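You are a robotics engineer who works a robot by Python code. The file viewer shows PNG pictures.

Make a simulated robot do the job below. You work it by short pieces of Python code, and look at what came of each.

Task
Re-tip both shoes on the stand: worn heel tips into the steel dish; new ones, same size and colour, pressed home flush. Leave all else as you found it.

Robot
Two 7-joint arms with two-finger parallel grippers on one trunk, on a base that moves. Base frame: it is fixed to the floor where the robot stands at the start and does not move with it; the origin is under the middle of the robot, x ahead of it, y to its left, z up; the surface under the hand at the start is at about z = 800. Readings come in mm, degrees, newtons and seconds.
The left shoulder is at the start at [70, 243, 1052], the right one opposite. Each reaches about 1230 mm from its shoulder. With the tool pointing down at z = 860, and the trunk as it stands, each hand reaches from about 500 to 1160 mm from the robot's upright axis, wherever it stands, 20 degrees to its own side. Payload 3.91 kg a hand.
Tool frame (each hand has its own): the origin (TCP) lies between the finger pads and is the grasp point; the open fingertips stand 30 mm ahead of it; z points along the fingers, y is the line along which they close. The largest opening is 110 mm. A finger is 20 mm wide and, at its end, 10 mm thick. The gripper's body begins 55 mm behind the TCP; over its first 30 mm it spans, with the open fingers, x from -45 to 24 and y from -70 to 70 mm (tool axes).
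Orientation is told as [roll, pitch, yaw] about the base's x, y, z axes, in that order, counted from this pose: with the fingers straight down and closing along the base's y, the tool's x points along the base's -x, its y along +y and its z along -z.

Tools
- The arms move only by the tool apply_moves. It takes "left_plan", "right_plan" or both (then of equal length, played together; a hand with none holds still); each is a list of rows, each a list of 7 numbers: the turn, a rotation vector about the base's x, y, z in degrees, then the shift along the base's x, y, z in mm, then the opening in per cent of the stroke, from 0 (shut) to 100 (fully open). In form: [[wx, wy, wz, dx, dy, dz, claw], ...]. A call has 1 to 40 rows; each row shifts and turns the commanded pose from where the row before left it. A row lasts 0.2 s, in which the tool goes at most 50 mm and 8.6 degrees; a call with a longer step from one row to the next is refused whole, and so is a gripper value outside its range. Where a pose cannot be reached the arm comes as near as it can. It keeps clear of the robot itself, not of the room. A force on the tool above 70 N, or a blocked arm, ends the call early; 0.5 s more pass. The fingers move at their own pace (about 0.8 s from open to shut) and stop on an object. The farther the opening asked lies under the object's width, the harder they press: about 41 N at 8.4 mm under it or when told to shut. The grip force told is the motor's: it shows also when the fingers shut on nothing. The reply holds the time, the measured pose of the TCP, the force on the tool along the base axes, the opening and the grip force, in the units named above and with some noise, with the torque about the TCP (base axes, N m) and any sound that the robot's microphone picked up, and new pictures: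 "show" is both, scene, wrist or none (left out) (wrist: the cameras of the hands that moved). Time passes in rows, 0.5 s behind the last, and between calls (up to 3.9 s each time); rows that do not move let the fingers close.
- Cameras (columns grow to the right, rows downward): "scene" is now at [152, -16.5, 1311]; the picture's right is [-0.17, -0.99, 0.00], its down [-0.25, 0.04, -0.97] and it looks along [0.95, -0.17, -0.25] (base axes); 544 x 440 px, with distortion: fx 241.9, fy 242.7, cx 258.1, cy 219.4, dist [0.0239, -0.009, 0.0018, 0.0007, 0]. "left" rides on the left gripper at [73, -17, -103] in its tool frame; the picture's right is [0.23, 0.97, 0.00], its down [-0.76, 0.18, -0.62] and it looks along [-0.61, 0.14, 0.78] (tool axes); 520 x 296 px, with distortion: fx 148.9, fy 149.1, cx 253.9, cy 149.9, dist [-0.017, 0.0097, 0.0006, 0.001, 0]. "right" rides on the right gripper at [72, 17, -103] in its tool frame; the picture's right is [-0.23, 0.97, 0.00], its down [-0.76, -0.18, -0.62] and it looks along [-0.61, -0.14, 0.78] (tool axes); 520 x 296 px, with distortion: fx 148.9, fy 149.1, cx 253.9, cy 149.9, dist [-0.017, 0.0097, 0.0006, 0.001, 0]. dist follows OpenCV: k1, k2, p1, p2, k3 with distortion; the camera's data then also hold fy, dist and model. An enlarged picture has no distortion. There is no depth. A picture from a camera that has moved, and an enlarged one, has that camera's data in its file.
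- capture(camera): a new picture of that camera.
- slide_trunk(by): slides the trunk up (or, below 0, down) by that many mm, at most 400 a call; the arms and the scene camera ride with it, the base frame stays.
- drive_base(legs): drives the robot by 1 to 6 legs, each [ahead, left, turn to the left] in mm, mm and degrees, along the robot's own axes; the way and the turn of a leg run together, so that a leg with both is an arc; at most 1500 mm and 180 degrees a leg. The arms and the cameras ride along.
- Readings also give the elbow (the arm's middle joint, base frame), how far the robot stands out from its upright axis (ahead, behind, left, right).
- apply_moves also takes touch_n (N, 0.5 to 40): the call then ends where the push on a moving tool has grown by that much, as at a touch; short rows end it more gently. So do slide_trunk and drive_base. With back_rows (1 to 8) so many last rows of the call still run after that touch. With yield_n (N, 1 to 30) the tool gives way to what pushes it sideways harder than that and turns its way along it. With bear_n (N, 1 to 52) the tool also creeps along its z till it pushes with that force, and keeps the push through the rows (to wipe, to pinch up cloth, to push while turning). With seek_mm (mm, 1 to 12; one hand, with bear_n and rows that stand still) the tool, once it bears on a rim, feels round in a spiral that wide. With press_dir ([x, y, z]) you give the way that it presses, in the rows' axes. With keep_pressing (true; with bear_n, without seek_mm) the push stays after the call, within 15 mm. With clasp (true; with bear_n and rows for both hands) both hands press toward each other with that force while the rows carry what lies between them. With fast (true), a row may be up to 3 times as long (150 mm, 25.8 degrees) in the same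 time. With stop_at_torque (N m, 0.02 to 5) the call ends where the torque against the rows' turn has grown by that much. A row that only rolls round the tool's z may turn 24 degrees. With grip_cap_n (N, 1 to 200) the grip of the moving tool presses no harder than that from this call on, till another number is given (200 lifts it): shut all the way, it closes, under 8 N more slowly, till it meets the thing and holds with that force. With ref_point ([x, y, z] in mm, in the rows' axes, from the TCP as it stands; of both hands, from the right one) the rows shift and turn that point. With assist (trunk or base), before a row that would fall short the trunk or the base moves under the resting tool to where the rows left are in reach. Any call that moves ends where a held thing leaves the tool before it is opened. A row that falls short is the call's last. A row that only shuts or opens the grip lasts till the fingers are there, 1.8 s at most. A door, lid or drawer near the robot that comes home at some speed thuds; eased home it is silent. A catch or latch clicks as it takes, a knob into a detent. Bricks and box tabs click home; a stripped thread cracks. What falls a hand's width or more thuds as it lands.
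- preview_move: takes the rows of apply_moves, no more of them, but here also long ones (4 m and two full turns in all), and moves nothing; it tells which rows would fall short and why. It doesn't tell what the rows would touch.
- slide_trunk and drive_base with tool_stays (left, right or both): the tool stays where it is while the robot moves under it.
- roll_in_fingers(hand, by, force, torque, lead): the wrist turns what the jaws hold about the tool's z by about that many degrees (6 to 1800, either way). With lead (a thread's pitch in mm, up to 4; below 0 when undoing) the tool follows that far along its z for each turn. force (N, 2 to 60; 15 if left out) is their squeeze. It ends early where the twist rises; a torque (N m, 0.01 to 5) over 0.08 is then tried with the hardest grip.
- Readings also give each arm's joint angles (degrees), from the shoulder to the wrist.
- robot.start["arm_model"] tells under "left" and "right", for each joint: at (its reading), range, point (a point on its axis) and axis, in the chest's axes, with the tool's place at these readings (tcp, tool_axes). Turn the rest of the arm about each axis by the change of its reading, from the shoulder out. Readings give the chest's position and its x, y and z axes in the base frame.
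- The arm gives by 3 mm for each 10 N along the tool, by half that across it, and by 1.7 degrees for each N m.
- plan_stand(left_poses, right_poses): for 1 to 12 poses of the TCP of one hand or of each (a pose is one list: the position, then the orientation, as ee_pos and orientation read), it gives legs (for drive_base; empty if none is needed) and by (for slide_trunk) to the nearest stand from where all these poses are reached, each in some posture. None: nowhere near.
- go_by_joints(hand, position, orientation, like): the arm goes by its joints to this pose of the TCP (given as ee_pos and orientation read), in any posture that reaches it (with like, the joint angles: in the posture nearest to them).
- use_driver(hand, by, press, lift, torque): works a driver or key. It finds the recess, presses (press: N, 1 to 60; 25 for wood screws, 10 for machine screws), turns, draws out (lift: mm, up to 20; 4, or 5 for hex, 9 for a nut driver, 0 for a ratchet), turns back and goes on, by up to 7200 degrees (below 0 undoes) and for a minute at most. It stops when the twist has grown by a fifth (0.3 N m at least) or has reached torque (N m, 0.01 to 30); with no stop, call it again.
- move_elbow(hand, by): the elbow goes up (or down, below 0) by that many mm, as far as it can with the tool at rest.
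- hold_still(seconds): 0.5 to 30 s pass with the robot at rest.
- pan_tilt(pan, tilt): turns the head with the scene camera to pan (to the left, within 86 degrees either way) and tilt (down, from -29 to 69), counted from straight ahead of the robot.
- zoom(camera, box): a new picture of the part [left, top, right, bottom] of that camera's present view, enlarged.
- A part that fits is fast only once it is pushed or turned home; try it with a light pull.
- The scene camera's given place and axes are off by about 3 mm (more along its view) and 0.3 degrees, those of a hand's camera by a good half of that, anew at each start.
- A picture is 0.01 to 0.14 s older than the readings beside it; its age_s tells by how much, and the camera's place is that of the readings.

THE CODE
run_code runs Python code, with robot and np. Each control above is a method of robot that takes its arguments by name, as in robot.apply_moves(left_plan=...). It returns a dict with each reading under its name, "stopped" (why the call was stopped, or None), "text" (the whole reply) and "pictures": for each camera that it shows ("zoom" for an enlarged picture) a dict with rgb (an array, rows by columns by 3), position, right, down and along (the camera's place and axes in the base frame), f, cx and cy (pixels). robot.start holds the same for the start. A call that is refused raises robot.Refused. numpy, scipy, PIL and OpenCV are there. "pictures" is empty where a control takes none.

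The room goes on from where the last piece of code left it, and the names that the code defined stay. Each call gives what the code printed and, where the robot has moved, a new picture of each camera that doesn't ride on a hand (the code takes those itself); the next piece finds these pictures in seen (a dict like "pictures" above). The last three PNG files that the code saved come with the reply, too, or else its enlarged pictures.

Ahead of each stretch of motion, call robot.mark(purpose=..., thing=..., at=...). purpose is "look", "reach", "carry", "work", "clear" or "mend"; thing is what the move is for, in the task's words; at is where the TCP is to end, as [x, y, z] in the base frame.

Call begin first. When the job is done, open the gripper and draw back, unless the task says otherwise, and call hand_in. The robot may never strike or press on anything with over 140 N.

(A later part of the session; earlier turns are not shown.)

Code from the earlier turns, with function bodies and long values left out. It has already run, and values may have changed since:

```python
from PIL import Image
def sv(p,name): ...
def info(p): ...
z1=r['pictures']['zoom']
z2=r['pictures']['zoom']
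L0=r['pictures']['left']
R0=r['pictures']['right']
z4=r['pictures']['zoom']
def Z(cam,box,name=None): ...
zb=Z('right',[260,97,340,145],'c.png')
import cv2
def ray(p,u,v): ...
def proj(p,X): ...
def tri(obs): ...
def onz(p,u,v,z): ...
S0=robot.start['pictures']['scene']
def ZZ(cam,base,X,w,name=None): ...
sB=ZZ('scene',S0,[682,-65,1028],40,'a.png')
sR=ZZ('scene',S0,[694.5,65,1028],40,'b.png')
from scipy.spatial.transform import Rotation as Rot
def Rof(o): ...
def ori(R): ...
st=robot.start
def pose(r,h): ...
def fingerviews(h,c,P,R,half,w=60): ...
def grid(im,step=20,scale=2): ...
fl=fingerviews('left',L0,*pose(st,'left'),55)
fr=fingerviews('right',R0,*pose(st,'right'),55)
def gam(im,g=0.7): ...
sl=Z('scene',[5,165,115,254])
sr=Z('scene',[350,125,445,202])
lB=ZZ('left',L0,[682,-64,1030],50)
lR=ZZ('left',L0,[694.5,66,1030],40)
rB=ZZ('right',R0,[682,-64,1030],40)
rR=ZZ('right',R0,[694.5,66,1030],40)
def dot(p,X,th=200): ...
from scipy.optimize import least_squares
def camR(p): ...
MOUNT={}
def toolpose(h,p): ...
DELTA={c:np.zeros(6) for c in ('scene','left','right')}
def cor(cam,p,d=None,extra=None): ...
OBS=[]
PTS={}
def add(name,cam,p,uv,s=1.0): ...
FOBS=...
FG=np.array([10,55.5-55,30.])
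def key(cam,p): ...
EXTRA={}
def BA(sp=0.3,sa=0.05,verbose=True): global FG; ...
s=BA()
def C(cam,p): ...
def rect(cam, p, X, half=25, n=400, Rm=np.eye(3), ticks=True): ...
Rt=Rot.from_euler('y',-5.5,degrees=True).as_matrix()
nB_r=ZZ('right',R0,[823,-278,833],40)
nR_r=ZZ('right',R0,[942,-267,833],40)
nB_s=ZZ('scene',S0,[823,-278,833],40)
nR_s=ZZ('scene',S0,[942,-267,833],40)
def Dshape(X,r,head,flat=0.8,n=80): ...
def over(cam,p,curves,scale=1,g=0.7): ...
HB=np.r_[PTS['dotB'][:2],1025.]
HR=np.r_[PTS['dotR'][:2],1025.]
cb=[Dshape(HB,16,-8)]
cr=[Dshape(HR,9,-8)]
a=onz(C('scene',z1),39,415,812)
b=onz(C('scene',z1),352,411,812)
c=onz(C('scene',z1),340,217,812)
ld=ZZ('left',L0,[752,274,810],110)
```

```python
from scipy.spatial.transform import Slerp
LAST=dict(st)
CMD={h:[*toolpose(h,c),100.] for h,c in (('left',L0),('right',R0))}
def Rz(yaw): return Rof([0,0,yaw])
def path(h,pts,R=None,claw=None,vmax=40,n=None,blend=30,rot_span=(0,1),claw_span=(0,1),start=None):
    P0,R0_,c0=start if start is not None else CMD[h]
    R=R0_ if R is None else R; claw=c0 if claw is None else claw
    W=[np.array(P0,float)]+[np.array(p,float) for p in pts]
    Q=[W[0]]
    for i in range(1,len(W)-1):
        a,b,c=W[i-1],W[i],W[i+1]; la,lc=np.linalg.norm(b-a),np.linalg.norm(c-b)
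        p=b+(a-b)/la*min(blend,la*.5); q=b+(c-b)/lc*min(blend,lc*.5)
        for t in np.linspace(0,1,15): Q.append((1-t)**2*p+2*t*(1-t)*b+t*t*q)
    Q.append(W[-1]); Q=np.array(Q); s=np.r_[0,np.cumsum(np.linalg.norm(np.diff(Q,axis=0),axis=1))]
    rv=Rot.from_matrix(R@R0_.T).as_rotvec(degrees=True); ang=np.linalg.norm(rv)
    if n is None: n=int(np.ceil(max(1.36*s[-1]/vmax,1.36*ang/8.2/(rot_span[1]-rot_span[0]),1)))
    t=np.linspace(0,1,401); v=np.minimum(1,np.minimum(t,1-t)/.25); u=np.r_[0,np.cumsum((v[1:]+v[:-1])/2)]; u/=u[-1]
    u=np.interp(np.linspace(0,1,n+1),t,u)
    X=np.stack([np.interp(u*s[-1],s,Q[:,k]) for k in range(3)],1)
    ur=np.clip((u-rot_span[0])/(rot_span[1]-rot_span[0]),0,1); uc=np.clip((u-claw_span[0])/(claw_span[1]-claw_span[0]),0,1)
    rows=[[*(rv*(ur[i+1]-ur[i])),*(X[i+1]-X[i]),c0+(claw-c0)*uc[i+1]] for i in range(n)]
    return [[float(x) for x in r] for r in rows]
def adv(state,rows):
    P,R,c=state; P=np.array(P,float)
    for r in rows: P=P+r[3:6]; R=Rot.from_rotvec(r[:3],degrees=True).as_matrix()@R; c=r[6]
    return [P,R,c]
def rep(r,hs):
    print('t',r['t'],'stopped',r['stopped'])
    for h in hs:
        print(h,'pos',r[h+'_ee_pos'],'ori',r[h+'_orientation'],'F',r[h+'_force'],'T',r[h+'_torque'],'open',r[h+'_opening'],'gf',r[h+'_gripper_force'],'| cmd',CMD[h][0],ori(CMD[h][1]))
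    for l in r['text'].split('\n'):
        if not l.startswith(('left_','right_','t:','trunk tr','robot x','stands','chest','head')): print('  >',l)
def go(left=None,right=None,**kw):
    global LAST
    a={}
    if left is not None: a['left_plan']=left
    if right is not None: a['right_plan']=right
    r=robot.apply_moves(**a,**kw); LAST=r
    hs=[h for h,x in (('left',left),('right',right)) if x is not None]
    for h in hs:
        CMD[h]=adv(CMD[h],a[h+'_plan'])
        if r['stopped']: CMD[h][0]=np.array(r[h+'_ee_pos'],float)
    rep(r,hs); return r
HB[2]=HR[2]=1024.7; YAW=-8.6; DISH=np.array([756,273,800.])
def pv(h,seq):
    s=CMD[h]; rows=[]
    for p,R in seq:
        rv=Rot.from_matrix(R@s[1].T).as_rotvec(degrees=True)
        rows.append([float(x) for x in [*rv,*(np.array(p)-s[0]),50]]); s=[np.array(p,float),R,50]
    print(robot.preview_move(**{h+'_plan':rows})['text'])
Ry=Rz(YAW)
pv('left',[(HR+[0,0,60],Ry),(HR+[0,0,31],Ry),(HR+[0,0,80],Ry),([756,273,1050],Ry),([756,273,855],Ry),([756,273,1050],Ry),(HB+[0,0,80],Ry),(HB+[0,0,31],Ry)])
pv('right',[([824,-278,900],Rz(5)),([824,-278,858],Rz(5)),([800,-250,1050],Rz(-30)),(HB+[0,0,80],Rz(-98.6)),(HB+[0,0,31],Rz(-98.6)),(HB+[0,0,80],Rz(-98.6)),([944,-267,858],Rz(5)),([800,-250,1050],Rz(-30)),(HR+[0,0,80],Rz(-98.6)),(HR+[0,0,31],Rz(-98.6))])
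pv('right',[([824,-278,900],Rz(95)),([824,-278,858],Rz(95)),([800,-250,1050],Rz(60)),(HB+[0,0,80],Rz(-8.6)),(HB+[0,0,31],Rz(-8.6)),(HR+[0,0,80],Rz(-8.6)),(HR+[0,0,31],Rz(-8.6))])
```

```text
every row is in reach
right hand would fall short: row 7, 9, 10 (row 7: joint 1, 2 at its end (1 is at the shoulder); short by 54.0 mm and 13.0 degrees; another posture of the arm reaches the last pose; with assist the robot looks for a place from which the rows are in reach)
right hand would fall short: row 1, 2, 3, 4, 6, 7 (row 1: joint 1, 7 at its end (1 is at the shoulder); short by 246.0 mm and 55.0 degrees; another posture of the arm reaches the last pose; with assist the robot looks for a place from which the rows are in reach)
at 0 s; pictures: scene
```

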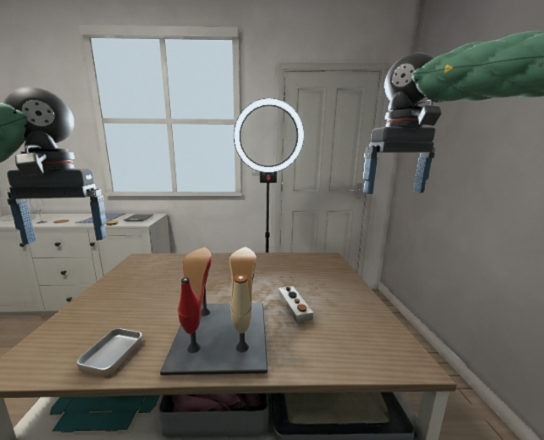

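```python
AM=robot.start['arm_model']
def fk(h,q,r=None):
    r=LAST if r is None else r
    m=AM[h]; T=np.eye(4); pts=[]
    for i in range(7):
        p=np.array(m['point'][i]); a=np.array(m['axis'][i]); pts.append(T[:3,:3]@p+T[:3,3])
        Rr=Rot.from_rotvec(a/np.linalg.norm(a)*np.radians(q[i]-m['at'][i])).as_matrix()
        A=np.eye(4); A[:3,:3]=Rr; A[:3,3]=p-Rr@p; T=T@A
    Cc=np.array(r['chest axes']).T; cp=np.array(r['chest position'])
    return cp+Cc@(T[:3,:3]@m['tcp']+T[:3,3]), Cc@T[:3,:3]@np.array(m['tool_axes']).T, np.array([cp+Cc@p for p in pts])
def ik(h,P,R,q0,w=0.01,r=None):
    rg=np.array(AM[h]['range'])
    def f(q):
        p,Rr,_=fk(h,q,r); return np.r_[p-P,5*Rot.from_matrix(Rr@R.T).as_rotvec(degrees=True),w*(q-q0)]
    s=least_squares(f,np.clip(q0,rg[:,0]+.1,rg[:,1]-.1),bounds=(rg[:,0],rg[:,1])); return s.x,np.linalg.norm(s.fun[:6])
q=np.array(st['right_joint angles'])
for P,y in (([824,-278,858],5),(HB+[0,0,31],-98.6),([944,-267,858],5),(HR+[0,0,31],-98.6)):
    q,e=ik('right',np.array(P),Rz(y),q); print(q,round(e,2),fk('right',q)[2][3])
R5=Rz(5); Rq=Rz(-98.6)
pv('right',[([944,-267,900],R5),([944,-267,858],R5),([900,-267,1050],Rz(-20)),([780,-100,1110],Rz(-60)),(HR+[0,0,80],Rq),(HR+[0,0,31],Rq),(HR+[0,0,80],Rq),([824,-278,1100],Rz(-20)),([824,-278,858],R5),([824,-278,1100],Rz(-40)),(HB+[0,0,80],Rq),(HB+[0,0,31],Rq)])
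print(robot.plan_stand(right_poses=[[944,-267,858,0,0,5],[824,-278,858,0,0,5],[694,66,1056,0,0,-98.6],[682,-64,1056,0,0,-98.6]]))
```

```text
[ -54.97  145.72   36.11   95.7   -60.26   58.94 -145.89] 0.0 [ 464.49 -528.85 1289.74]
[-53.95 147.    67.22 109.   -62.08  79.79 -14.02] 0.01 [ 461.53 -508.11 1317.02]
[ -66.    147.     48.85   78.98  -63.57   66.39 -151.36] 23.3 [ 509.44 -513.39 1219.11]
[-66.   147.    82.77 110.2  -69.78  79.65  -5.64] 84.51 [ 505.84 -505.91 1239.15]
right hand would fall short: row 1, 2, 3, 5, 6, 7, 8 (row 1: joint 1, 2 at its end (1 is at the shoulder); short by 18.0 mm and 0.0 degrees; another posture of the arm reaches the last pose; with assist the robot looks for a place from which the rows are in reach)
{'stopped': None, 'text': 'legs: [[75.0, 0.0, 0.0]]\nby: 0.0', 'legs': [[75.0, 0.0, 0.0]], 'by': 0.0, 'pictures': {}}
at 0 s; pictures: scene
```

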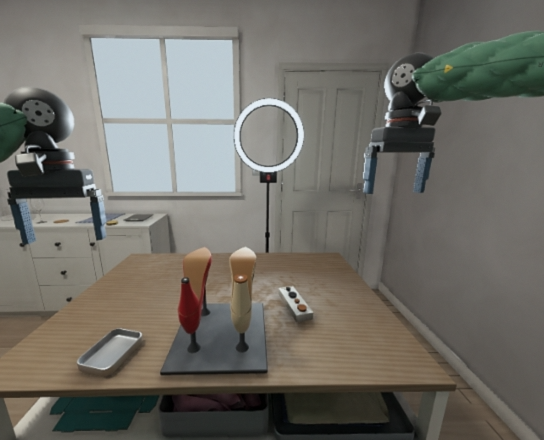

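```python
q0=np.array(st['right_joint angles'])
for qi in ([115,40,-120,95,-70,75,-146],[105,40,-105,95,-80,90,-146],[125,35,-135,95,-60,60,-146]):
    q=np.array(qi,float); print()
    for P,y in (([824,-278,960],5),([824,-278,858],5),(HB+[0,0,80],-98.6),(HB+[0,0,31],-98.6),([944,-267,858],5),(HR+[0,0,80],-98.6),(HR+[0,0,31],-98.6)):
        q,e=ik('right',np.array(P),Rz(y),q); print(q,round(e,2),fk('right',q)[2][3])
    q1,_=ik('right',np.array([824,-278,960]),R5,np.array(qi,float))
    for t in np.linspace(0,1,9):
        p,R,js=fk('right',q0+(q1-q0)*t); print('   ',p,ori(R),js[3])
```

```text
[ 119.07   43.47 -121.26   94.67  -69.86   78.69 -141.55] 0.0 [ 442.89 -591.18 1235.3 ]
[ 113.14   43.23 -123.72   95.71  -74.34   71.72 -140.02] 0.0 [ 461.26 -590.11 1195.02]
[ 148.15   20.62 -137.87  106.71  -39.18   65.72  -30.97] 0.0 [ 366.49 -409.34 1473.76]
[ 145.86   19.92 -139.45  109.01  -41.42   61.08  -29.5 ] 0.0 [ 384.7  -403.69 1462.7 ]
[ 113.85   28.91 -134.35   74.52  -59.04   67.22 -154.04] 0.0 [ 526.6  -480.38 1223.65]
[ 153.62   -1.78 -147.     98.39  -14.77   59.04  -42.88] 0.0 [ 339.18 -205.1  1520.74]
[ 150.73   -1.98 -147.    100.66  -17.22   54.52  -40.93] 0.0 [ 362.41 -203.28 1506.56]
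    [ 616.6  -394.74 1271.06] [ 0.01 -0.39  0.03] [ 185.61 -643.47 1396.98]
    [ 581.01 -552.31 1241.58] [  8.96  -3.09 -14.27] [  92.45 -710.   1324.02]
    [ 561.42 -648.08 1158.16] [ 19.27  -1.09 -22.8 ] [  49.95 -756.57 1220.79]
    [ 582.87 -666.12 1053.63] [ 27.97   3.14 -24.44] [  65.84 -780.4  1115.89]
    [ 640.29 -611.43  966.91] [ 33.33   6.66 -20.15] [ 132.83 -780.68 1038.14]
    [ 707.9  -508.57  919.32] [ 33.87   7.88 -12.46] [ 230.78 -758.64 1008.97]
    [ 761.94 -394.6   908.33] [28.37  6.82 -4.33] [ 332.35 -717.13 1037.28]
    [ 797.32 -308.17  921.93] [16.71  4.17  1.93] [ 410.16 -659.97 1118.18]
    [ 824. -278.  960.] [0. 0. 5.] [ 442.89 -591.18 1235.3 ]

[ 107.05   46.97 -103.54   94.67  -78.57   88.19 -138.85] 0.0 [ 451.99 -612.87 1158.42]
[ 101.26   47.14 -106.17   95.71  -83.12   81.47 -138.02] 0.0 [ 459.81 -614.35 1117.56]
[ 131.18   31.87 -114.55  106.71  -57.1    80.94  -16.85] 0.0 [ 440.67 -499.01 1353.38]
[ 128.82   31.95 -116.31  109.01  -60.05   77.37  -15.38] 0.0 [ 452.95 -500.08 1336.75]
[ 104.91   34.34 -116.56   74.52  -72.93   76.43 -149.73] 0.0 [ 525.25 -519.81 1154.49]
[ 144.66    8.95 -133.22   98.39  -34.03   65.29  -27.4 ] 0.0 [ 403.53 -299.49 1475.42]
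[ 142.57    8.08 -134.76  100.66  -35.77   60.78  -26.17] 0.0 [ 419.82 -292.02 1463.13]
    [ 616.6  -394.74 1271.06] [ 0.01 -0.39  0.03] [ 185.61 -643.47 1396.98]
    [ 582.87 -545.88 1247.19] [  7.05  -3.2  -13.52] [  99.06 -707.23 1328.12]
    [ 560.75 -644.62 1174.17] [ 15.42  -1.79 -22.19] [  55.96 -753.01 1231.82]
    [ 573.54 -676.69 1077.5 ] [ 22.62   1.91 -24.92] [  63.66 -778.36 1130.78]
    [ 621.95 -642.95  990.27] [ 27.2    5.39 -22.17] [ 118.34 -782.29 1048.74]
    [ 687.94 -558.93  935.47] [ 28.02   6.98 -15.72] [ 205.91 -765.34 1004.94]
    [ 749.24 -450.74  917.67] [23.97  6.28 -7.85] [ 305.48 -729.43 1010.08]
    [ 793.79 -348.36  928.37] [14.51  3.78 -0.53] [ 394.17 -677.46 1064.4 ]
    [ 824. -278.  960.] [-0.  0.  5.] [ 451.99 -612.87 1158.42]

[ 129.33   36.94 -138.12   94.67  -59.11   68.79 -146.46] 0.0 [ 434.76 -547.41 1312.84]
[ 123.13   36.29 -140.32   95.71  -63.27   61.33 -144.4 ] 0.0 [ 463.78 -543.17 1272.81]
[ 153.9    13.47 -147.    106.71  -28.54   60.3   -40.01] 0.0 [ 332.79 -348.44 1513.74]
[ 150.69   13.72 -147.    109.01  -32.01   56.1   -37.31] 0.0 [ 358.03 -350.76 1497.99]
[ 116.65   26.19 -140.79   74.52  -53.11   63.93 -156.47] 0.0 [ 527.26 -459.82 1247.38]
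[ 153.62   -1.78 -147.     98.39  -14.77   59.04  -42.88] 0.0 [ 339.18 -205.1  1520.74]
[ 150.73   -1.98 -147.    100.66  -17.22   54.52  -40.93] 0.0 [ 362.41 -203.28 1506.56]
    [ 616.6  -394.74 1271.06] [ 0.01 -0.39  0.03] [ 185.61 -643.47 1396.98]
    [ 579.98 -558.2  1232.85] [ 11.44  -2.72 -14.67] [  87.26 -714.45 1316.63]
    [ 565.58 -646.98 1136.13] [ 24.14   0.06 -22.52] [  48.64 -761.9  1203.53]
    [ 598.46 -644.1  1023.73] [ 34.64   4.79 -22.44] [  77.24 -782.6  1093.78]
    [ 664.26 -561.47  940.05] [ 40.83   8.19 -16.14] [ 160.59 -776.15 1022.11]
    [ 728.64 -436.52  900.94] [40.77  9.01 -7.15] [ 270.46 -744.87 1011.39]
    [ 770.64 -319.93  894.36] [33.31  7.84  0.87] [ 371.99 -693.   1066.71]
    [ 797.34 -258.36  908.82] [19.    5.16  5.28] [ 433.69 -625.61 1175.57]
    [ 824. -278.  960.] [ 0. -0.  5.] [ 434.76 -547.41 1312.84]
at 0 s; pictures: none, as the robot has not moved
```

```python
print('wall',onz(S0,440,352,0),onz(S0,520,425,0))
robot.mark(purpose='reach',thing='worn heel tip of the red shoe',at=(HR+[0,0,31]).tolist())
rows=path('left',[HR+[0,25,95],HR+[0,0,52]],Ry,36,blend=40)
print(np.array(rows))
r=go(left=rows,show='both'); L1=r['pictures']['left']; S1=r['pictures']['scene']
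print(r['text'])
print(toolpose('left',L1)[0],ori(toolpose('left',L1)[1]))
l1=ZZ('left',C('left',L1),HR+[0,0,14],110); s1=ZZ('scene',C('scene',S1),HR+[0,0,14],50)
sv(l1,'a.png'); sv(s1,'b.png')
```

```text
wall [ 1338.22 -1504.31     0.  ] [  859.65 -1484.94     0.  ]
[[ -0.    -0.    -0.28   1.75  -7.37  -2.63  97.89]
 [ -0.    -0.01  -0.84   5.25 -22.09  -7.89  91.57]
 [ -0.    -0.01  -1.24   7.76 -32.68 -11.67  82.22]
 [ -0.    -0.01  -1.26   7.87 -33.14 -11.84  72.74]
 [ -0.    -0.01  -1.26   7.87 -33.14 -11.84  63.26]
 [ -0.    -0.01  -1.26   7.58 -32.78 -12.89  53.78]
 [ -0.    -0.01  -1.24   4.61 -27.73 -21.27  44.43]
 [ -0.    -0.01  -0.84   0.18 -12.51 -20.51  38.11]
 [ -0.    -0.    -0.28   0.    -4.03  -6.93  36.  ]]
t 3.1 stopped None
left pos [691.0, 66.5, 1080.4] ori [0.3, 0.2, -8.6] F [-0.1, 0.3, -0.3] T [0.02, -0.01, -0.02] open 38.9 gf 0.1 | cmd [ 694.53   65.6  1076.7 ] [-0.   0.  -8.6]
  > left joints allow a turn about the tool's z of: [240.0, -110.0]
t: 3.1
left_ee_pos: [691.0, 66.5, 1080.4]
left_orientation: [0.3, 0.2, -8.6]
left_force: [-0.1, 0.3, -0.3]
left_torque: [0.02, -0.01, -0.02]
left_opening: 38.9
left_gripper_force: 0.1
left_joint angles: [107.0, 35.8, -86.0, 107.7, 107.1, -99.0, 64.9]
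left_elbow: [510.1, 527.5, 1188.9]
right_ee_pos: [625.4, -396.9, 1266.4]
right_orientation: [0.0, 0.1, 0.0]
right_force: [-0.8, 0.3, 0.8]
right_torque: [-0.01, -0.01, 0.03]
right_opening: 110.0
right_gripper_force: 0.1
right_joint angles: [-13.5, 129.9, 35.2, 104.3, -48.5, 94.2, -146.7]
right_elbow: [184.3, -642.9, 1398.1]
left joints allow a turn about the tool's z of: [240.0, -110.0]
trunk travel left (down, up): [-497.0, 443.0]
robot x, y, heading: [-2.3, 3.3, 0.1]
stands out: [746.0, 270.0, 606.0, 746.0]
chest position: [8.5, -1.6, 1050.7]
chest axes: [[1.0, 0.0, -0.0082], [0.0, 1.0, 0.0016], [0.0082, -0.0016, 1.0]]
head pan, tilt: [-9.9, 14.0]
[ 691.2    66.14 1079.94] [ 0.29  0.2  -8.89]
at 3 s; pictures: scene, a.png, b.png
```

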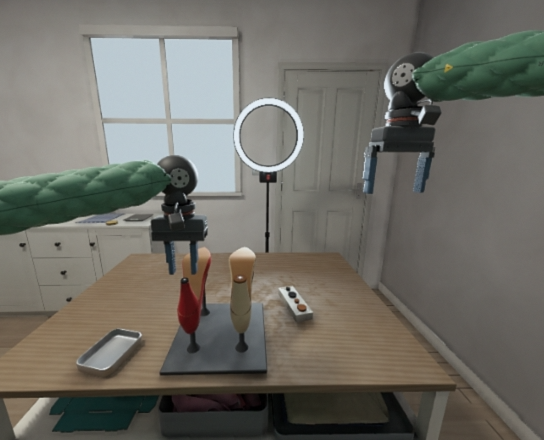

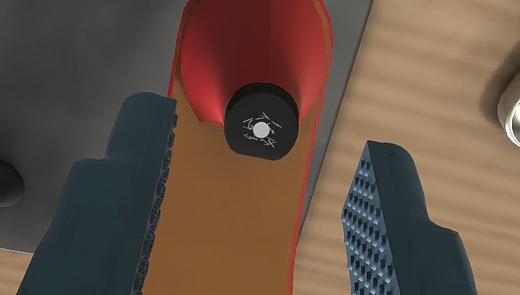

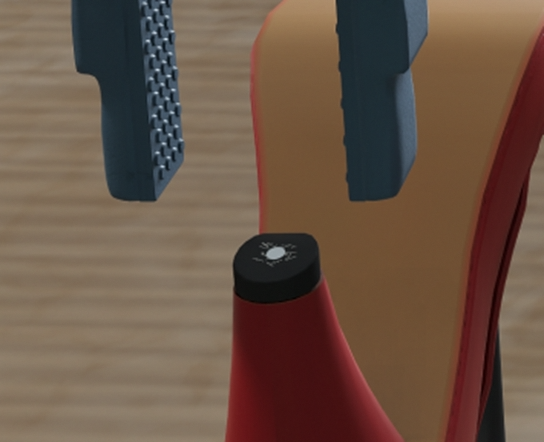

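```python
l1d=ZZ('left',C('left',L1),PTS['dotR'],50)
add('dotR','left',l1d,dot(C('left',l1d),PTS['dotR'],150)[0],2); add('dotR','scene',s1,dot(s1,PTS['dotR'],130)[0],1)
l1b=ZZ('left',C('left',L1),PTS['dotB'],60); add('dotB','left',l1b,dot(C('left',l1b),PTS['dotB'],170)[0],2)
FOBS+=[('left',l1,'left',L1,1,-1,38.9,176,99.5,1),('left',l1,'left',L1,1,1,38.9,367.5,141,1),('left',l1,'left',L1,-1,1,38.9,341.5,215,1),
('scene',s1,'left',L1,1,1,38.9,156,201,1.5),('scene',s1,'left',L1,-1,1,38.9,184,160,1.5),('scene',s1,'left',L1,1,-1,38.9,349.5,201.5,1.5)]
s=BA(); print(s.fun[:2*(len(OBS)+len(FOBS))].reshape(-1,2).T); print(EXTRA)
print(S1['position'],s1['position'],seen['scene']['position'],L1['position'],l1d['position'])
sv(l1d,'a.png'); sv(l1b,'b.png')
```

```text
cost 24.486357381500085 56
scene [-1.78  0.19  0.86  0.07 -0.07 -0.2 ] [0.97 1.18 0.32 0.12 0.08 0.03]
left [ 2.28 -2.12 -0.19  0.22 -0.07  0.08] [0.29 0.43 0.45 0.14 0.1  0.06]
right [ 0.13  0.96  0.65  0.06 -0.18  0.03] [0.26 0.37 0.45 0.12 0.08 0.06]
fg [ 9.67  0.94 29.97] [0.07 0.11 0.29]
bk1 [ 800.02 -308.74  825.44] [1.57 0.82 1.85]
bk2 [ 796.15 -250.12  824.86] [1.48 0.76 1.74]
bk3 [ 967.9  -294.16  825.09] [2.54 0.95 2.38]
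bk4 [ 963.42 -235.84  825.45] [2.38 0.91 2.24]
dotB [ 681.52  -64.06 1031.18] [0.41 0.32 0.55]
dotR [ 694.02   65.87 1031.25] [0.42 0.28 0.56]
[[ 0.28  0.05  0.09 -0.2  -0.09 -0.05  0.13  0.14 -0.3  -0.33 -0.16 -0.17
  -0.04 -0.04  0.14  0.02  0.06 -0.1  -0.47  0.03 -0.51  0.12 -0.1   0.18
  -0.23  0.59  0.2   1.13 -0.54 -0.78  2.24  0.43  0.41  0.29 -1.18 -0.6
   0.03]
 [ 0.11 -0.14 -0.17 -0.03 -0.15  0.15  0.08  0.1  -0.2  -0.24 -0.13 -0.13
  -0.03 -0.03  0.04  0.02  0.63  0.04  0.18  0.5  -0.28 -0.15  0.19  0.03
   0.1   0.39  0.15  0.17 -0.16 -0.15 -0.35  0.44 -0.46 -0.85  0.19 -0.18
  -0.1 ]]
{('left', np.float64(579.1), np.float64(254.1), np.float64(1287.5)): array([-0.03, -0.19, -0.1 ,  0.03, -0.01,  0.02]), ('right', np.float64(553.3), np.float64(-379.5), np.float64(1368.9)): array([-0.02, -0.04,  0.  ,  0.01, -0.01, -0.  ]), ('scene', np.float64(152.0), np.float64(-16.5), np.float64(1311.0)): array([ 0.01,  0.01, -0.02, -0.  , -0.01,  0.  ]), ('left', np.float64(617.0), np.float64(59.9), np.float64(1183.3)): array([ 0.08,  0.25,  0.1 , -0.02,  0.01, -0.01]), ('scene', np.float64(152.8), np.float64(-18.2), np.float64(1311.0)): array([ 0.01,  0.01, -0.  , -0.  ,  0.  , -0.  ])}
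[ 152.8  -18.2 1311. ] [ 152.8  -18.2 1311. ] [ 152.8  -18.2 1311. ] [ 617.    59.9 1183.3] [ 617.    59.9 1183.3]
at 3 s; pictures: a.png, b.png
```

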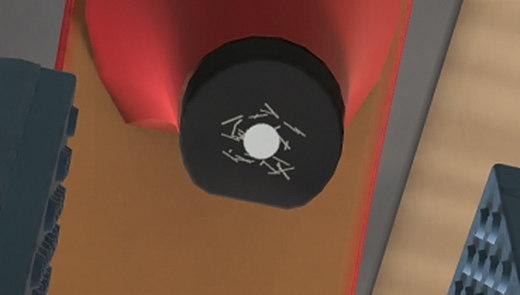

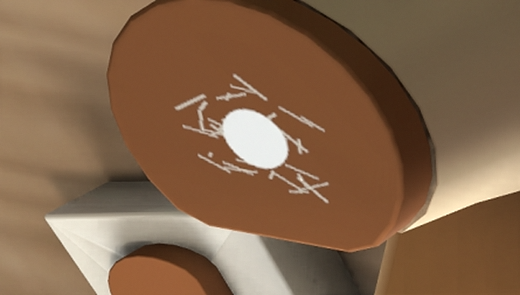

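```python
def meas(h,r=None):
    p=robot.capture(camera=h)['pictures'][h]; P,R=toolpose(h,p)
    r=LAST if r is None else r
    P2,R2=pose(r,h); HIST[h].append((P2,R2,p['position'],camR(p)))
    return P,R,p
HIST={'left':[(*pose(st,'left'),L0['position'],camR(L0))],'right':[(*pose(st,'right'),R0['position'],camR(R0))]}
def sync(h,rot=False):
    P,R,p=meas(h); CMD[h][0]=P
    if rot: CMD[h][1]=R
    print(h,'at',P,ori(R)); return p
HB=PTS['dotB']-[0,0,6.6]; HR=PTS['dotR']-[0,0,6.6]
sync('left'); meas('right')
r=go(left=path('left',[HR+[0,0,31]],n=4),show='both'); L2=sync('left'); S2=r['pictures']['scene']
l2=ZZ('left',C('left',L2),HR+[0,0,3],90); s2=ZZ('scene',C('scene',S2),HR+[0,0,6],45)
sv(l2,'a.png'); sv(s2,'b.png')
```

```text
left at [ 691.2    66.14 1079.94] [ 0.29  0.2  -8.89]
t 4.2 stopped None
left pos [694.8, 64.8, 1053.8] ori [0.3, 0.3, -8.6] F [0.0, -0.1, 0.8] T [0.01, -0.02, 0.0] open 38.9 gf 0.1 | cmd [ 694.02   65.87 1055.65] [-0.   0.  -8.6]
  > left joints allow a turn about the tool's z of: [240.0, -110.0]
left at [ 695.69   65.87 1051.04] [ 0.2   0.41 -8.86]
at 4 s; pictures: scene, a.png, b.png
```

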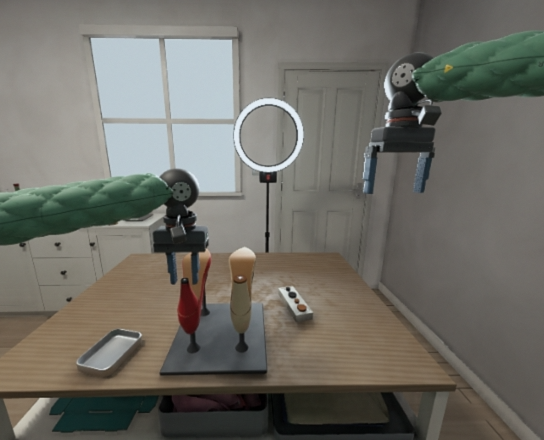

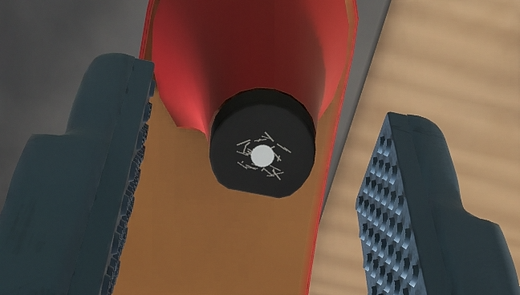

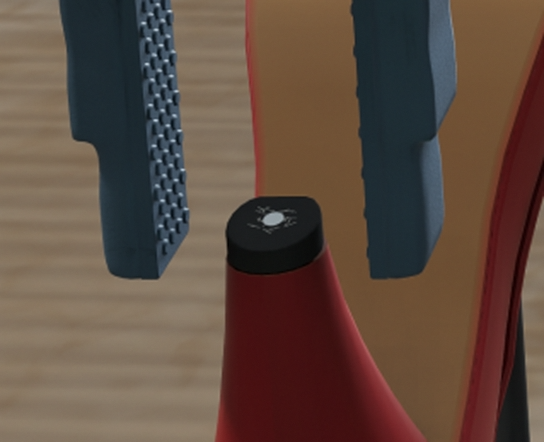

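```python
print(r['pictures']['left']['position'],L2['position'],l2['position'],S2['position'],s2['position'],seen['scene']['position'])
print(r['text'])
for i in range(3): L2=sync('left')
S2=robot.capture(camera='scene')['pictures']['scene']; print(S2['position'])
s2=ZZ('scene',C('scene',S2),HR+[0,0,6],45)
P,R=toolpose('left',L2)
def fing(P,R,op): return np.array([P+R@np.array([x,s*(op/2+FG[1]),FG[2]]) for s in (-1,1) for x in np.linspace(-FG[0],FG[0],6)])
Image.fromarray(over('scene',s2,[Dshape(HR,9,YAW),fing(P,R,38.9)],2)).save('a.png')
```

```text
[ 621.9   59.7 1154.7] [ 621.9   59.7 1154.7] [ 621.9   59.7 1154.7] [ 153.1  -18.2 1311.4] [ 153.1  -18.2 1311.4] [ 153.1  -18.2 1311.4]
t: 4.2
left_ee_pos: [694.8, 64.8, 1053.8]
left_orientation: [0.3, 0.3, -8.6]
left_force: [0.0, -0.1, 0.8]
left_torque: [0.01, -0.02, 0.0]
left_opening: 38.9
left_gripper_force: 0.1
left_joint angles: [105.7, 36.0, -87.3, 108.3, 105.5, -97.3, 64.9]
left_elbow: [513.9, 532.3, 1174.4]
right_ee_pos: [625.6, -396.9, 1266.2]
right_orientation: [0.0, 0.1, 0.0]
right_force: [-0.6, -0.1, 0.7]
right_torque: [0.02, 0.01, 0.0]
right_opening: 110.0
right_gripper_force: 0.1
right_joint angles: [-13.5, 129.9, 35.2, 104.3, -48.5, 94.2, -146.7]
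right_elbow: [184.3, -642.9, 1398.1]
left joints allow a turn about the tool's z of: [240.0, -110.0]
trunk travel left (down, up): [-497.0, 443.0]
robot x, y, heading: [-2.3, 3.3, 0.1]
stands out: [749.0, 270.0, 606.0, 746.0]
chest position: [8.7, -1.6, 1051.1]
chest axes: [[1.0, 0.0, -0.0084], [0.0, 1.0, 0.0017], [0.0084, -0.0017, 1.0]]
head pan, tilt: [-9.9, 14.0]
left at [ 695.69   65.87 1051.04] [ 0.2   0.41 -8.86]
left at [ 695.69   65.87 1051.04] [ 0.2   0.41 -8.86]
left at [ 695.69   65.87 1051.04] [ 0.2   0.41 -8.86]
[ 153.1  -18.2 1311.4]
at 4 s; pictures: a.png
```

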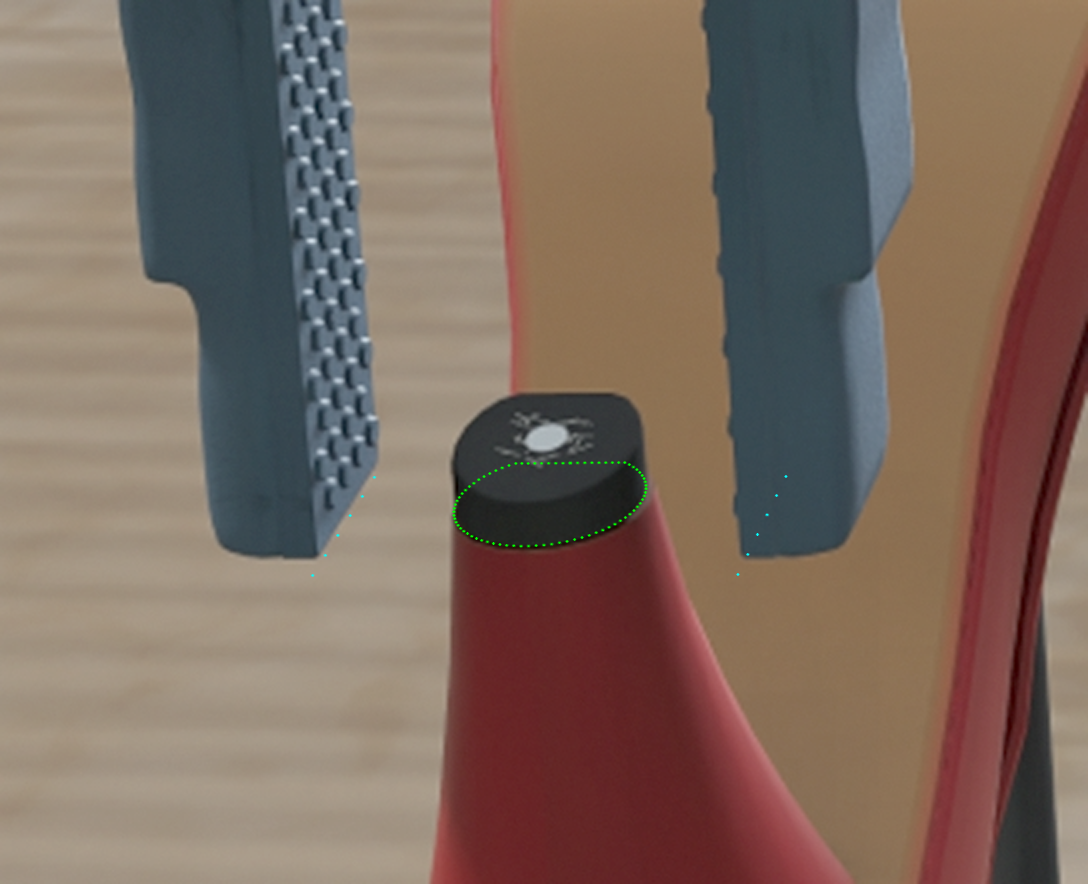

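```python
meas('right')
for h in HIST:
    for P,R,cp,cR in HIST[h]: print(h,P,cp,R.T@(cp-P),Rot.from_matrix(R.T@cR@MOUNT[h][1].T).as_rotvec(degrees=True))
l2d=ZZ('left',C('left',L2),PTS['dotR'],50)
def solve_tool(h,hp,hand_obs,other_obs,op,R=None):
    # hand_obs: (zoom pic, world point, u, v); other_obs: (cam,pic,sx,sy,u,v, shift)
    P0,R0_=toolpose(h,hp); R=R0_ if R is None else R
    def f(d):
        out=[]
        for p,X,u,v in hand_obs:
            q=cor(h,p); q['position']=q['position']+d; o,dd=ray(q,u,v); out+=list(np.cross(X-o,dd))
        for q,sx,sy,u,v in other_obs:
            o,dd=ray(q,u,v); out+=list(np.cross(P0+d+R@np.array([sx*FG[0],sy*(op/2+FG[1]),FG[2]])-o,dd))
        return np.array(out)
    s=least_squares(f,np.zeros(3)); print('res',s.fun); return P0+s.x
def anchor(cam,p,X,uv):
    q=cor(cam,p); o,d=ray(q,*uv); e=(X-o)-d*((X-o)@d); q['position']=q['position']+e; print('anchor shift',e); return q
q=anchor('scene',s2,PTS['dotR'],dot(s2,PTS['dotR'],130)[0])
print(solve_tool('left',L2,[(l2d,PTS['dotR'],*dot(C('left',l2d),PTS['dotR'],150)[0])],[(q,1,1,158.7,279),(q,-1,1,189.5,231),(q,1,-1,370.3,278.5)],38.9))
q=anchor('scene',s1,PTS['dotR'],dot(s1,PTS['dotR'],130)[0])
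print(solve_tool('left',L1,[(l1d,PTS['dotR'],*dot(C('left',l1d),PTS['dotR'],150)[0])],[(q,1,1,156,201),(q,-1,1,184,160),(q,1,-1,349.5,201.5)],38.9))
R2=robot.capture(camera='right')['pictures']['right']; r2=ZZ('right',C('right',R2),HR+[0,0,6],70); sv(r2,'a.png')
```

```text
left [ 651.4  271.4 1183.9] [ 579.1  254.1 1287.5] [  72.45  -17.43 -103.47] [0. 0. 0.]
left [ 691.    66.5 1080.4] [ 617.    59.9 1183.3] [  72.54  -17.05 -102.74] [ 0.   -0.01  0.29]
left [ 694.8   64.8 1053.8] [ 621.9   59.7 1154.7] [  71.85  -15.42 -100.61] [0.1  0.11 0.26]
left [ 694.8   64.8 1053.8] [ 621.9   59.7 1154.7] [  71.85  -15.42 -100.61] [0.1  0.11 0.26]
left [ 694.8   64.8 1053.8] [ 621.9   59.7 1154.7] [  71.85  -15.42 -100.61] [0.1  0.11 0.26]
left [ 694.8   64.8 1053.8] [ 621.9   59.7 1154.7] [  71.85  -15.42 -100.61] [0.1  0.11 0.26]
right [ 624.6 -395.2 1264.4] [ 553.3 -379.5 1368.9] [  71.3    15.52 -104.53] [0. 0. 0.]
right [ 625.4 -396.9 1266.4] [ 553.3 -379.7 1369.4] [  72.28   17.2  -102.87] [-0.    0.04  0.08]
right [ 625.6 -396.9 1266.2] [ 553.6 -379.7 1369.2] [  72.18   17.2  -102.87] [-0.    0.05  0.08]
anchor shift [-0.02  0.13  0.01]
res [-0.12 -0.05 -0.07 -0.05 -0.06 -0.11 -0.07  0.11 -0.1   0.06 -0.09  0.09]
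[ 695.45   65.43 1052.79]
anchor shift [-0.02 -0.03 -0.04]
res [-0.17 -0.06 -0.09 -0.09 -0.07 -0.21 -0.03  0.02 -0.06  0.04 -0.    0.08]
[ 691.86   66.12 1079.53]
at 4 s; pictures: a.png
```

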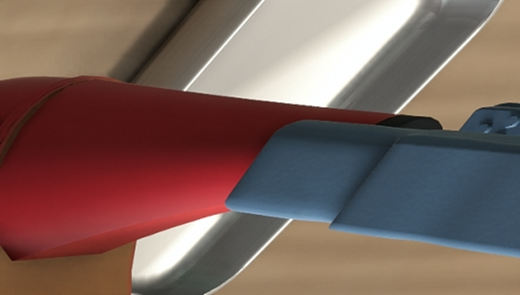

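```python
CMD['left'][0]=np.array([695.45,65.43,1052.79])
r=go(left=path('left',[HR+[0,0,31]],claw=22,n=2),show='both'); L3=sync('left'); S3=r['pictures']['scene']
l3=ZZ('left',C('left',L3),HR+[0,0,3],60); s3=ZZ('scene',C('scene',S3),HR+[0,0,6],40)
P,R=toolpose('left',L3)
Image.fromarray(over('scene',s3,[Dshape(HR,9,YAW),fing(HR+[0,0,31],R,r['left_opening'])],2)).save('a.png')
Image.fromarray(over('left',l3,[Dshape(HR,9,YAW),fing(P,R,r['left_opening']),PTS['dotR']],2)).save('b.png')
```

```text
t 5.0 stopped None
left pos [692.0, 66.1, 1055.6] ori [0.1, 0.0, -8.8] F [-0.2, -0.1, -0.4] T [0.02, 0.0, -0.01] open 23.7 gf 0.1 | cmd [ 694.02   65.87 1055.65] [-0.   0.  -8.6]
  > left joints allow a turn about the tool's z of: [240.0, -110.0]
left at [ 692.21   65.61 1055.9 ] [-0.1   0.13 -8.97]
at 5 s; pictures: scene, a.png, b.png
```

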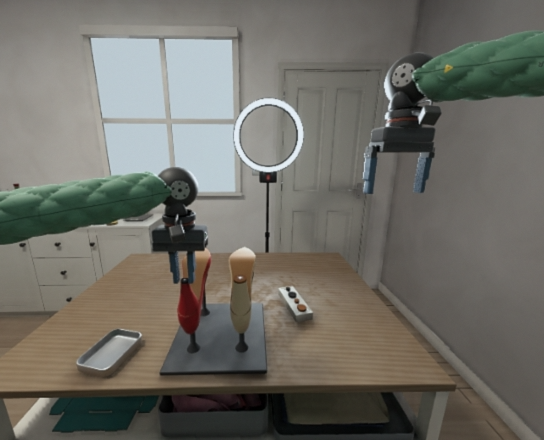

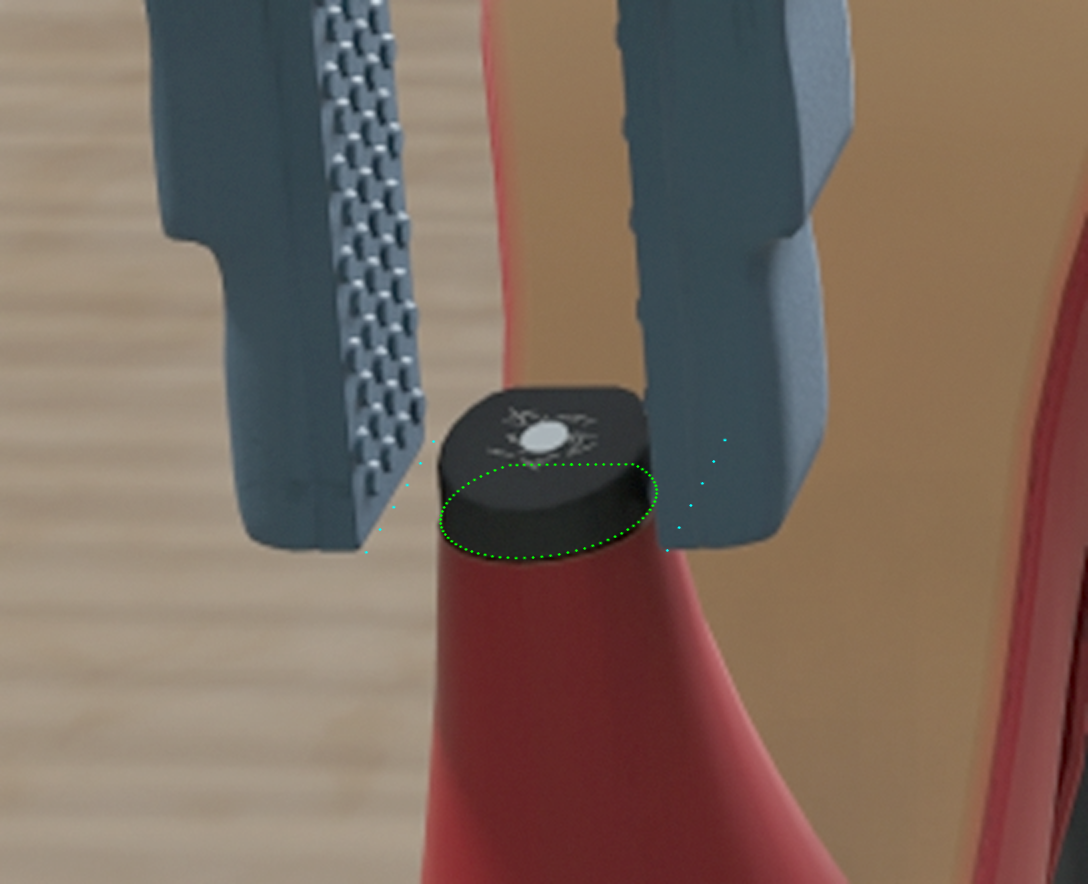

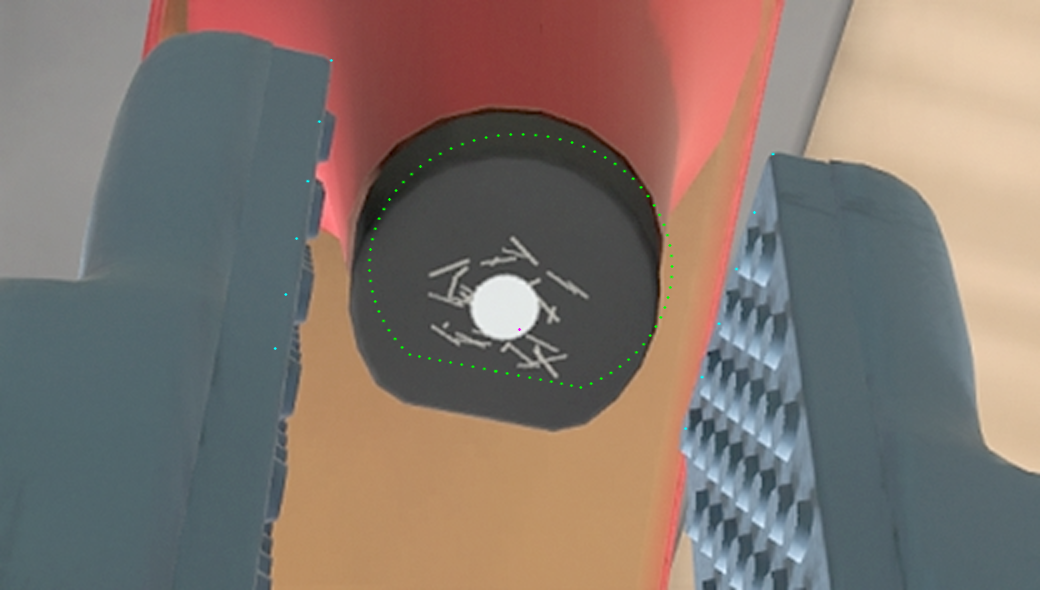

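```python
r=go(left=[[0,0,0,0,-0.6,0,0],[0,0,0,0,0,0,0],[0,0,0,0,0,0,0]])
robot.mark(purpose='work',thing='worn heel tip of the red shoe',at=(HR+[0,0,65]).tolist())
r=go(left=[[0,0,0,0,0,2,0]]*5,show='both'); S=r['pictures']['scene']
s4=ZZ('scene',C('scene',S),HR+[0,0,6],40)
Image.fromarray(over('scene',s4,[Dshape(HR,9,YAW)],2)).save('a.png')
```

```text
t 5.9 stopped None
left pos [692.3, 66.0, 1055.4] ori [0.2, 0.1, -8.8] F [0.1, 0.7, -0.2] T [0.08, 0.03, -0.02] open 15.9 gf 40.9 | cmd [ 692.21   65.01 1055.9 ] [-0.   0.  -8.6]
  > left joints allow a turn about the tool's z of: [240.0, -110.0]
t 7.4 stopped None
left pos [693.4, 66.0, 1067.1] ori [0.2, 0.2, -8.8] F [-1.3, 1.0, 1.4] T [0.0, 0.08, 0.01] open 16.1 gf 41.1 | cmd [ 692.21   65.01 1065.9 ] [-0.   0.  -8.6]
  > left joints allow a turn about the tool's z of: [240.0, -110.0]
  > heard: pop
at 7 s; pictures: scene, a.png
```

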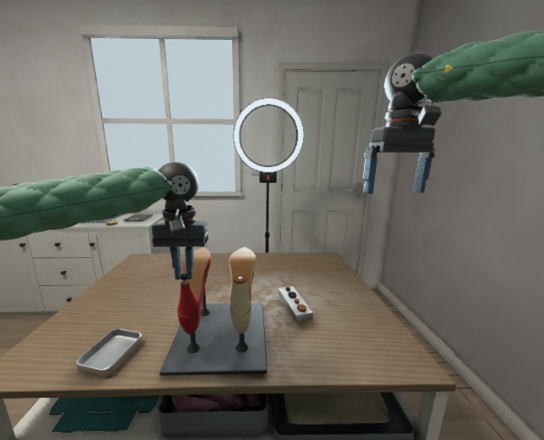

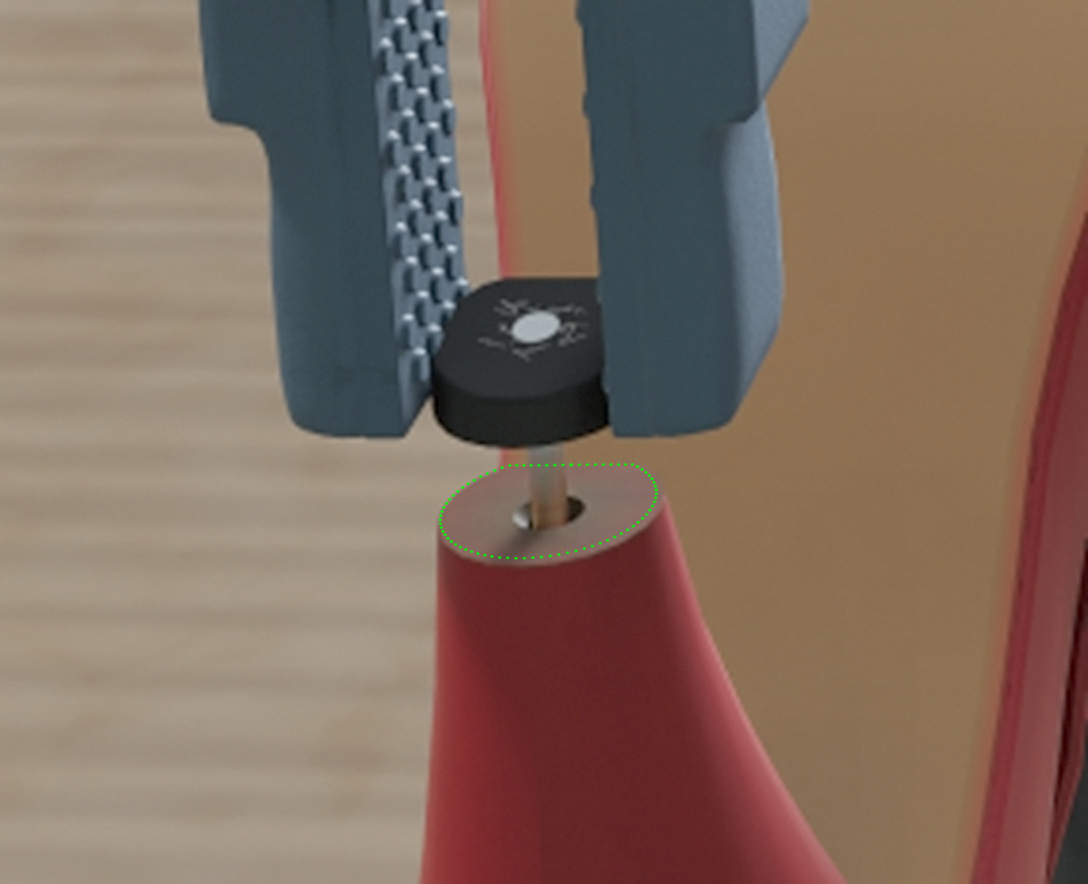

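```python
D1=np.array([779,263,862.])
robot.mark(purpose='carry',thing='worn black heel tip to the steel dish',at=[779,263,850])
CMD['left'][0]=np.array(r['left_ee_pos'])
up=[[0,0,0,0,0,4,0],[0,0,0,0,0,8,0],[0,0,0,0,0,12,0]]
s_=adv(CMD['left'],up)
rows=up+path('left',[s_[0]+[0,0,25],[779,263,1090],D1],start=s_,blend=80,vmax=45)
r=go(left=rows,show='both'); S=r['pictures']['scene']; L=sync('left')
P,R=pose(r,'left')
s5=ZZ('scene',C('scene',S),D1-[0,0,40],60)
Image.fromarray(over('scene',s5,[fing(P,R,r['left_opening']),np.array([P+[1,0,-31-k] for k in (0,5,10,15,20,25,30)])],2)).save('a.png')
hR_s=ZZ('scene',C('scene',S),HR,30); Rr=robot.capture(camera='right')['pictures']['right']; hR_r=ZZ('right',C('right',Rr),HR,30)
Image.fromarray(np.hstack([over('scene',hR_s,[Dshape(HR,9,YAW),HR])[70:365],over('right',hR_r,[Dshape(HR,9,YAW),HR])])).save('b.png')
```

```text
t 11.7 stopped None
left pos [778.7, 262.1, 862.3] ori [0.1, 0.1, -8.7] F [0.3, -0.1, -0.3] T [-0.01, 0.03, -0.02] open 16.0 gf 41.2 | cmd [779. 263. 862.] [-0.   0.  -8.6]
  > left joints allow a turn about the tool's z of: [210.0, -120.0]
left at [779.45 262.25 860.54] [ 0.01  0.12 -8.86]
at 12 s; pictures: scene, a.png, b.png
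```

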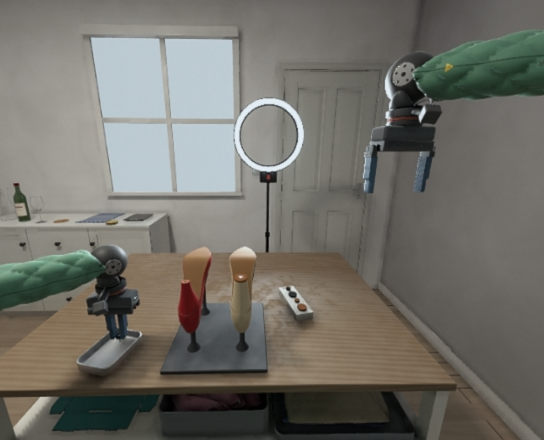

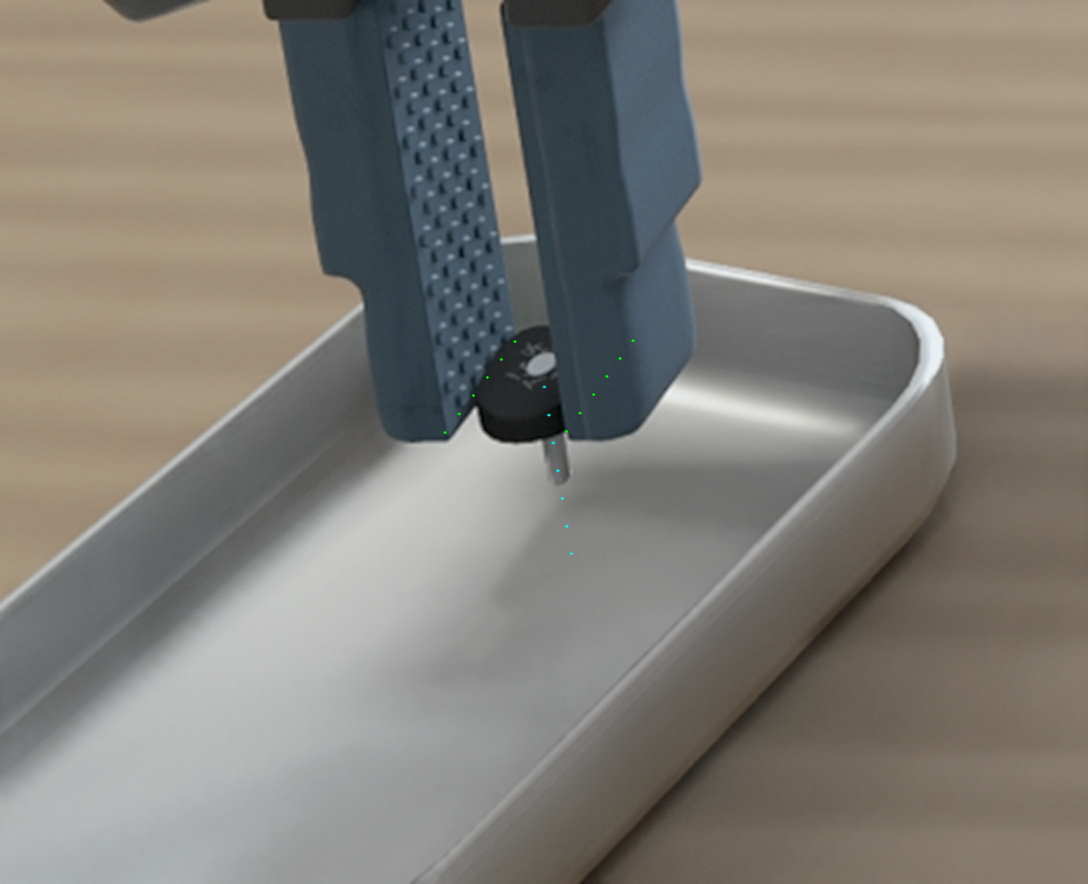

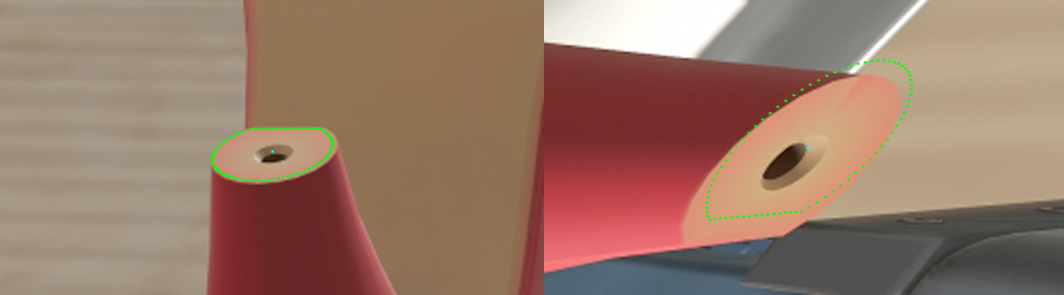

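```python
CMD['left'][0]=np.array(r['left_ee_pos'])
r=go(left=[[0,0,0,0,0,-5,0],[0,0,0,0,0,-5,0]],touch_n=4)
robot.mark(purpose='clear',thing='worn black heel tip in the steel dish',at=CMD['left'][0].tolist())
r=go(left=[[0,0,0,0,0,0,30]])
robot.mark(purpose='reach',thing='worn heel tip of the beige shoe',at=(HB+[0,0,31]).tolist())
CMD['left'][0]=np.array(r['left_ee_pos'])
rows=path('left',[[770,255,1115],HB+[0,0,95],HB+[0,0,46]],claw=46,blend=70,vmax=48)
r=go(left=rows,show='both'); S=r['pictures']['scene']; L=sync('left')
P,R=toolpose('left',L)
l6=ZZ('left',C('left',L),HB+[0,0,10],90); s6=ZZ('scene',C('scene',S),HB+[0,0,10],45)
Image.fromarray(over('scene',s6,[Dshape(HB,16,YAW),fing(P,R,r['left_opening'])],2)).save('a.png')
Image.fromarray(over('left',l6,[Dshape(HB,16,YAW),fing(P,R,r['left_opening']),PTS['dotB']],2)).save('b.png')
ZZ('scene',C('scene',S),DISH,80,'c.png');
```

```text
t 12.7 stopped None
left pos [780.5, 263.7, 852.3] ori [0.1, 0.1, -8.7] F [0.0, 0.3, 0.1] T [0.0, 0.02, -0.01] open 16.0 gf 40.8 | cmd [778.7 262.1 852.3] [-0.   0.  -8.6]
  > left joints allow a turn about the tool's z of: [210.0, -120.0]
t 13.2 stopped None
left pos [780.5, 263.5, 851.9] ori [0.1, 0.1, -8.7] F [-0.6, 0.2, -0.2] T [0.01, 0.03, 0.01] open 33.2 gf 0.1 | cmd [778.7 262.1 852.3] [-0.   0.  -8.6]
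  > left joints allow a turn about the tool's z of: [210.0, -120.0]
t 17.9 stopped None
left pos [680.6, -65.6, 1071.3] ori [0.3, 0.1, -8.6] F [-0.3, -0.8, -0.3] T [-0.05, -0.02, -0.02] open 49.6 gf 0.0 | cmd [ 681.52  -64.06 1070.58] [-0.   0.  -8.6]
  > left joints allow a turn about the tool's z of: [240.0, -140.0]
left at [ 680.61  -64.2  1072.2 ] [ 0.16  0.28 -8.82]
at 18 s; pictures: scene, a.png, b.png, c.png
```

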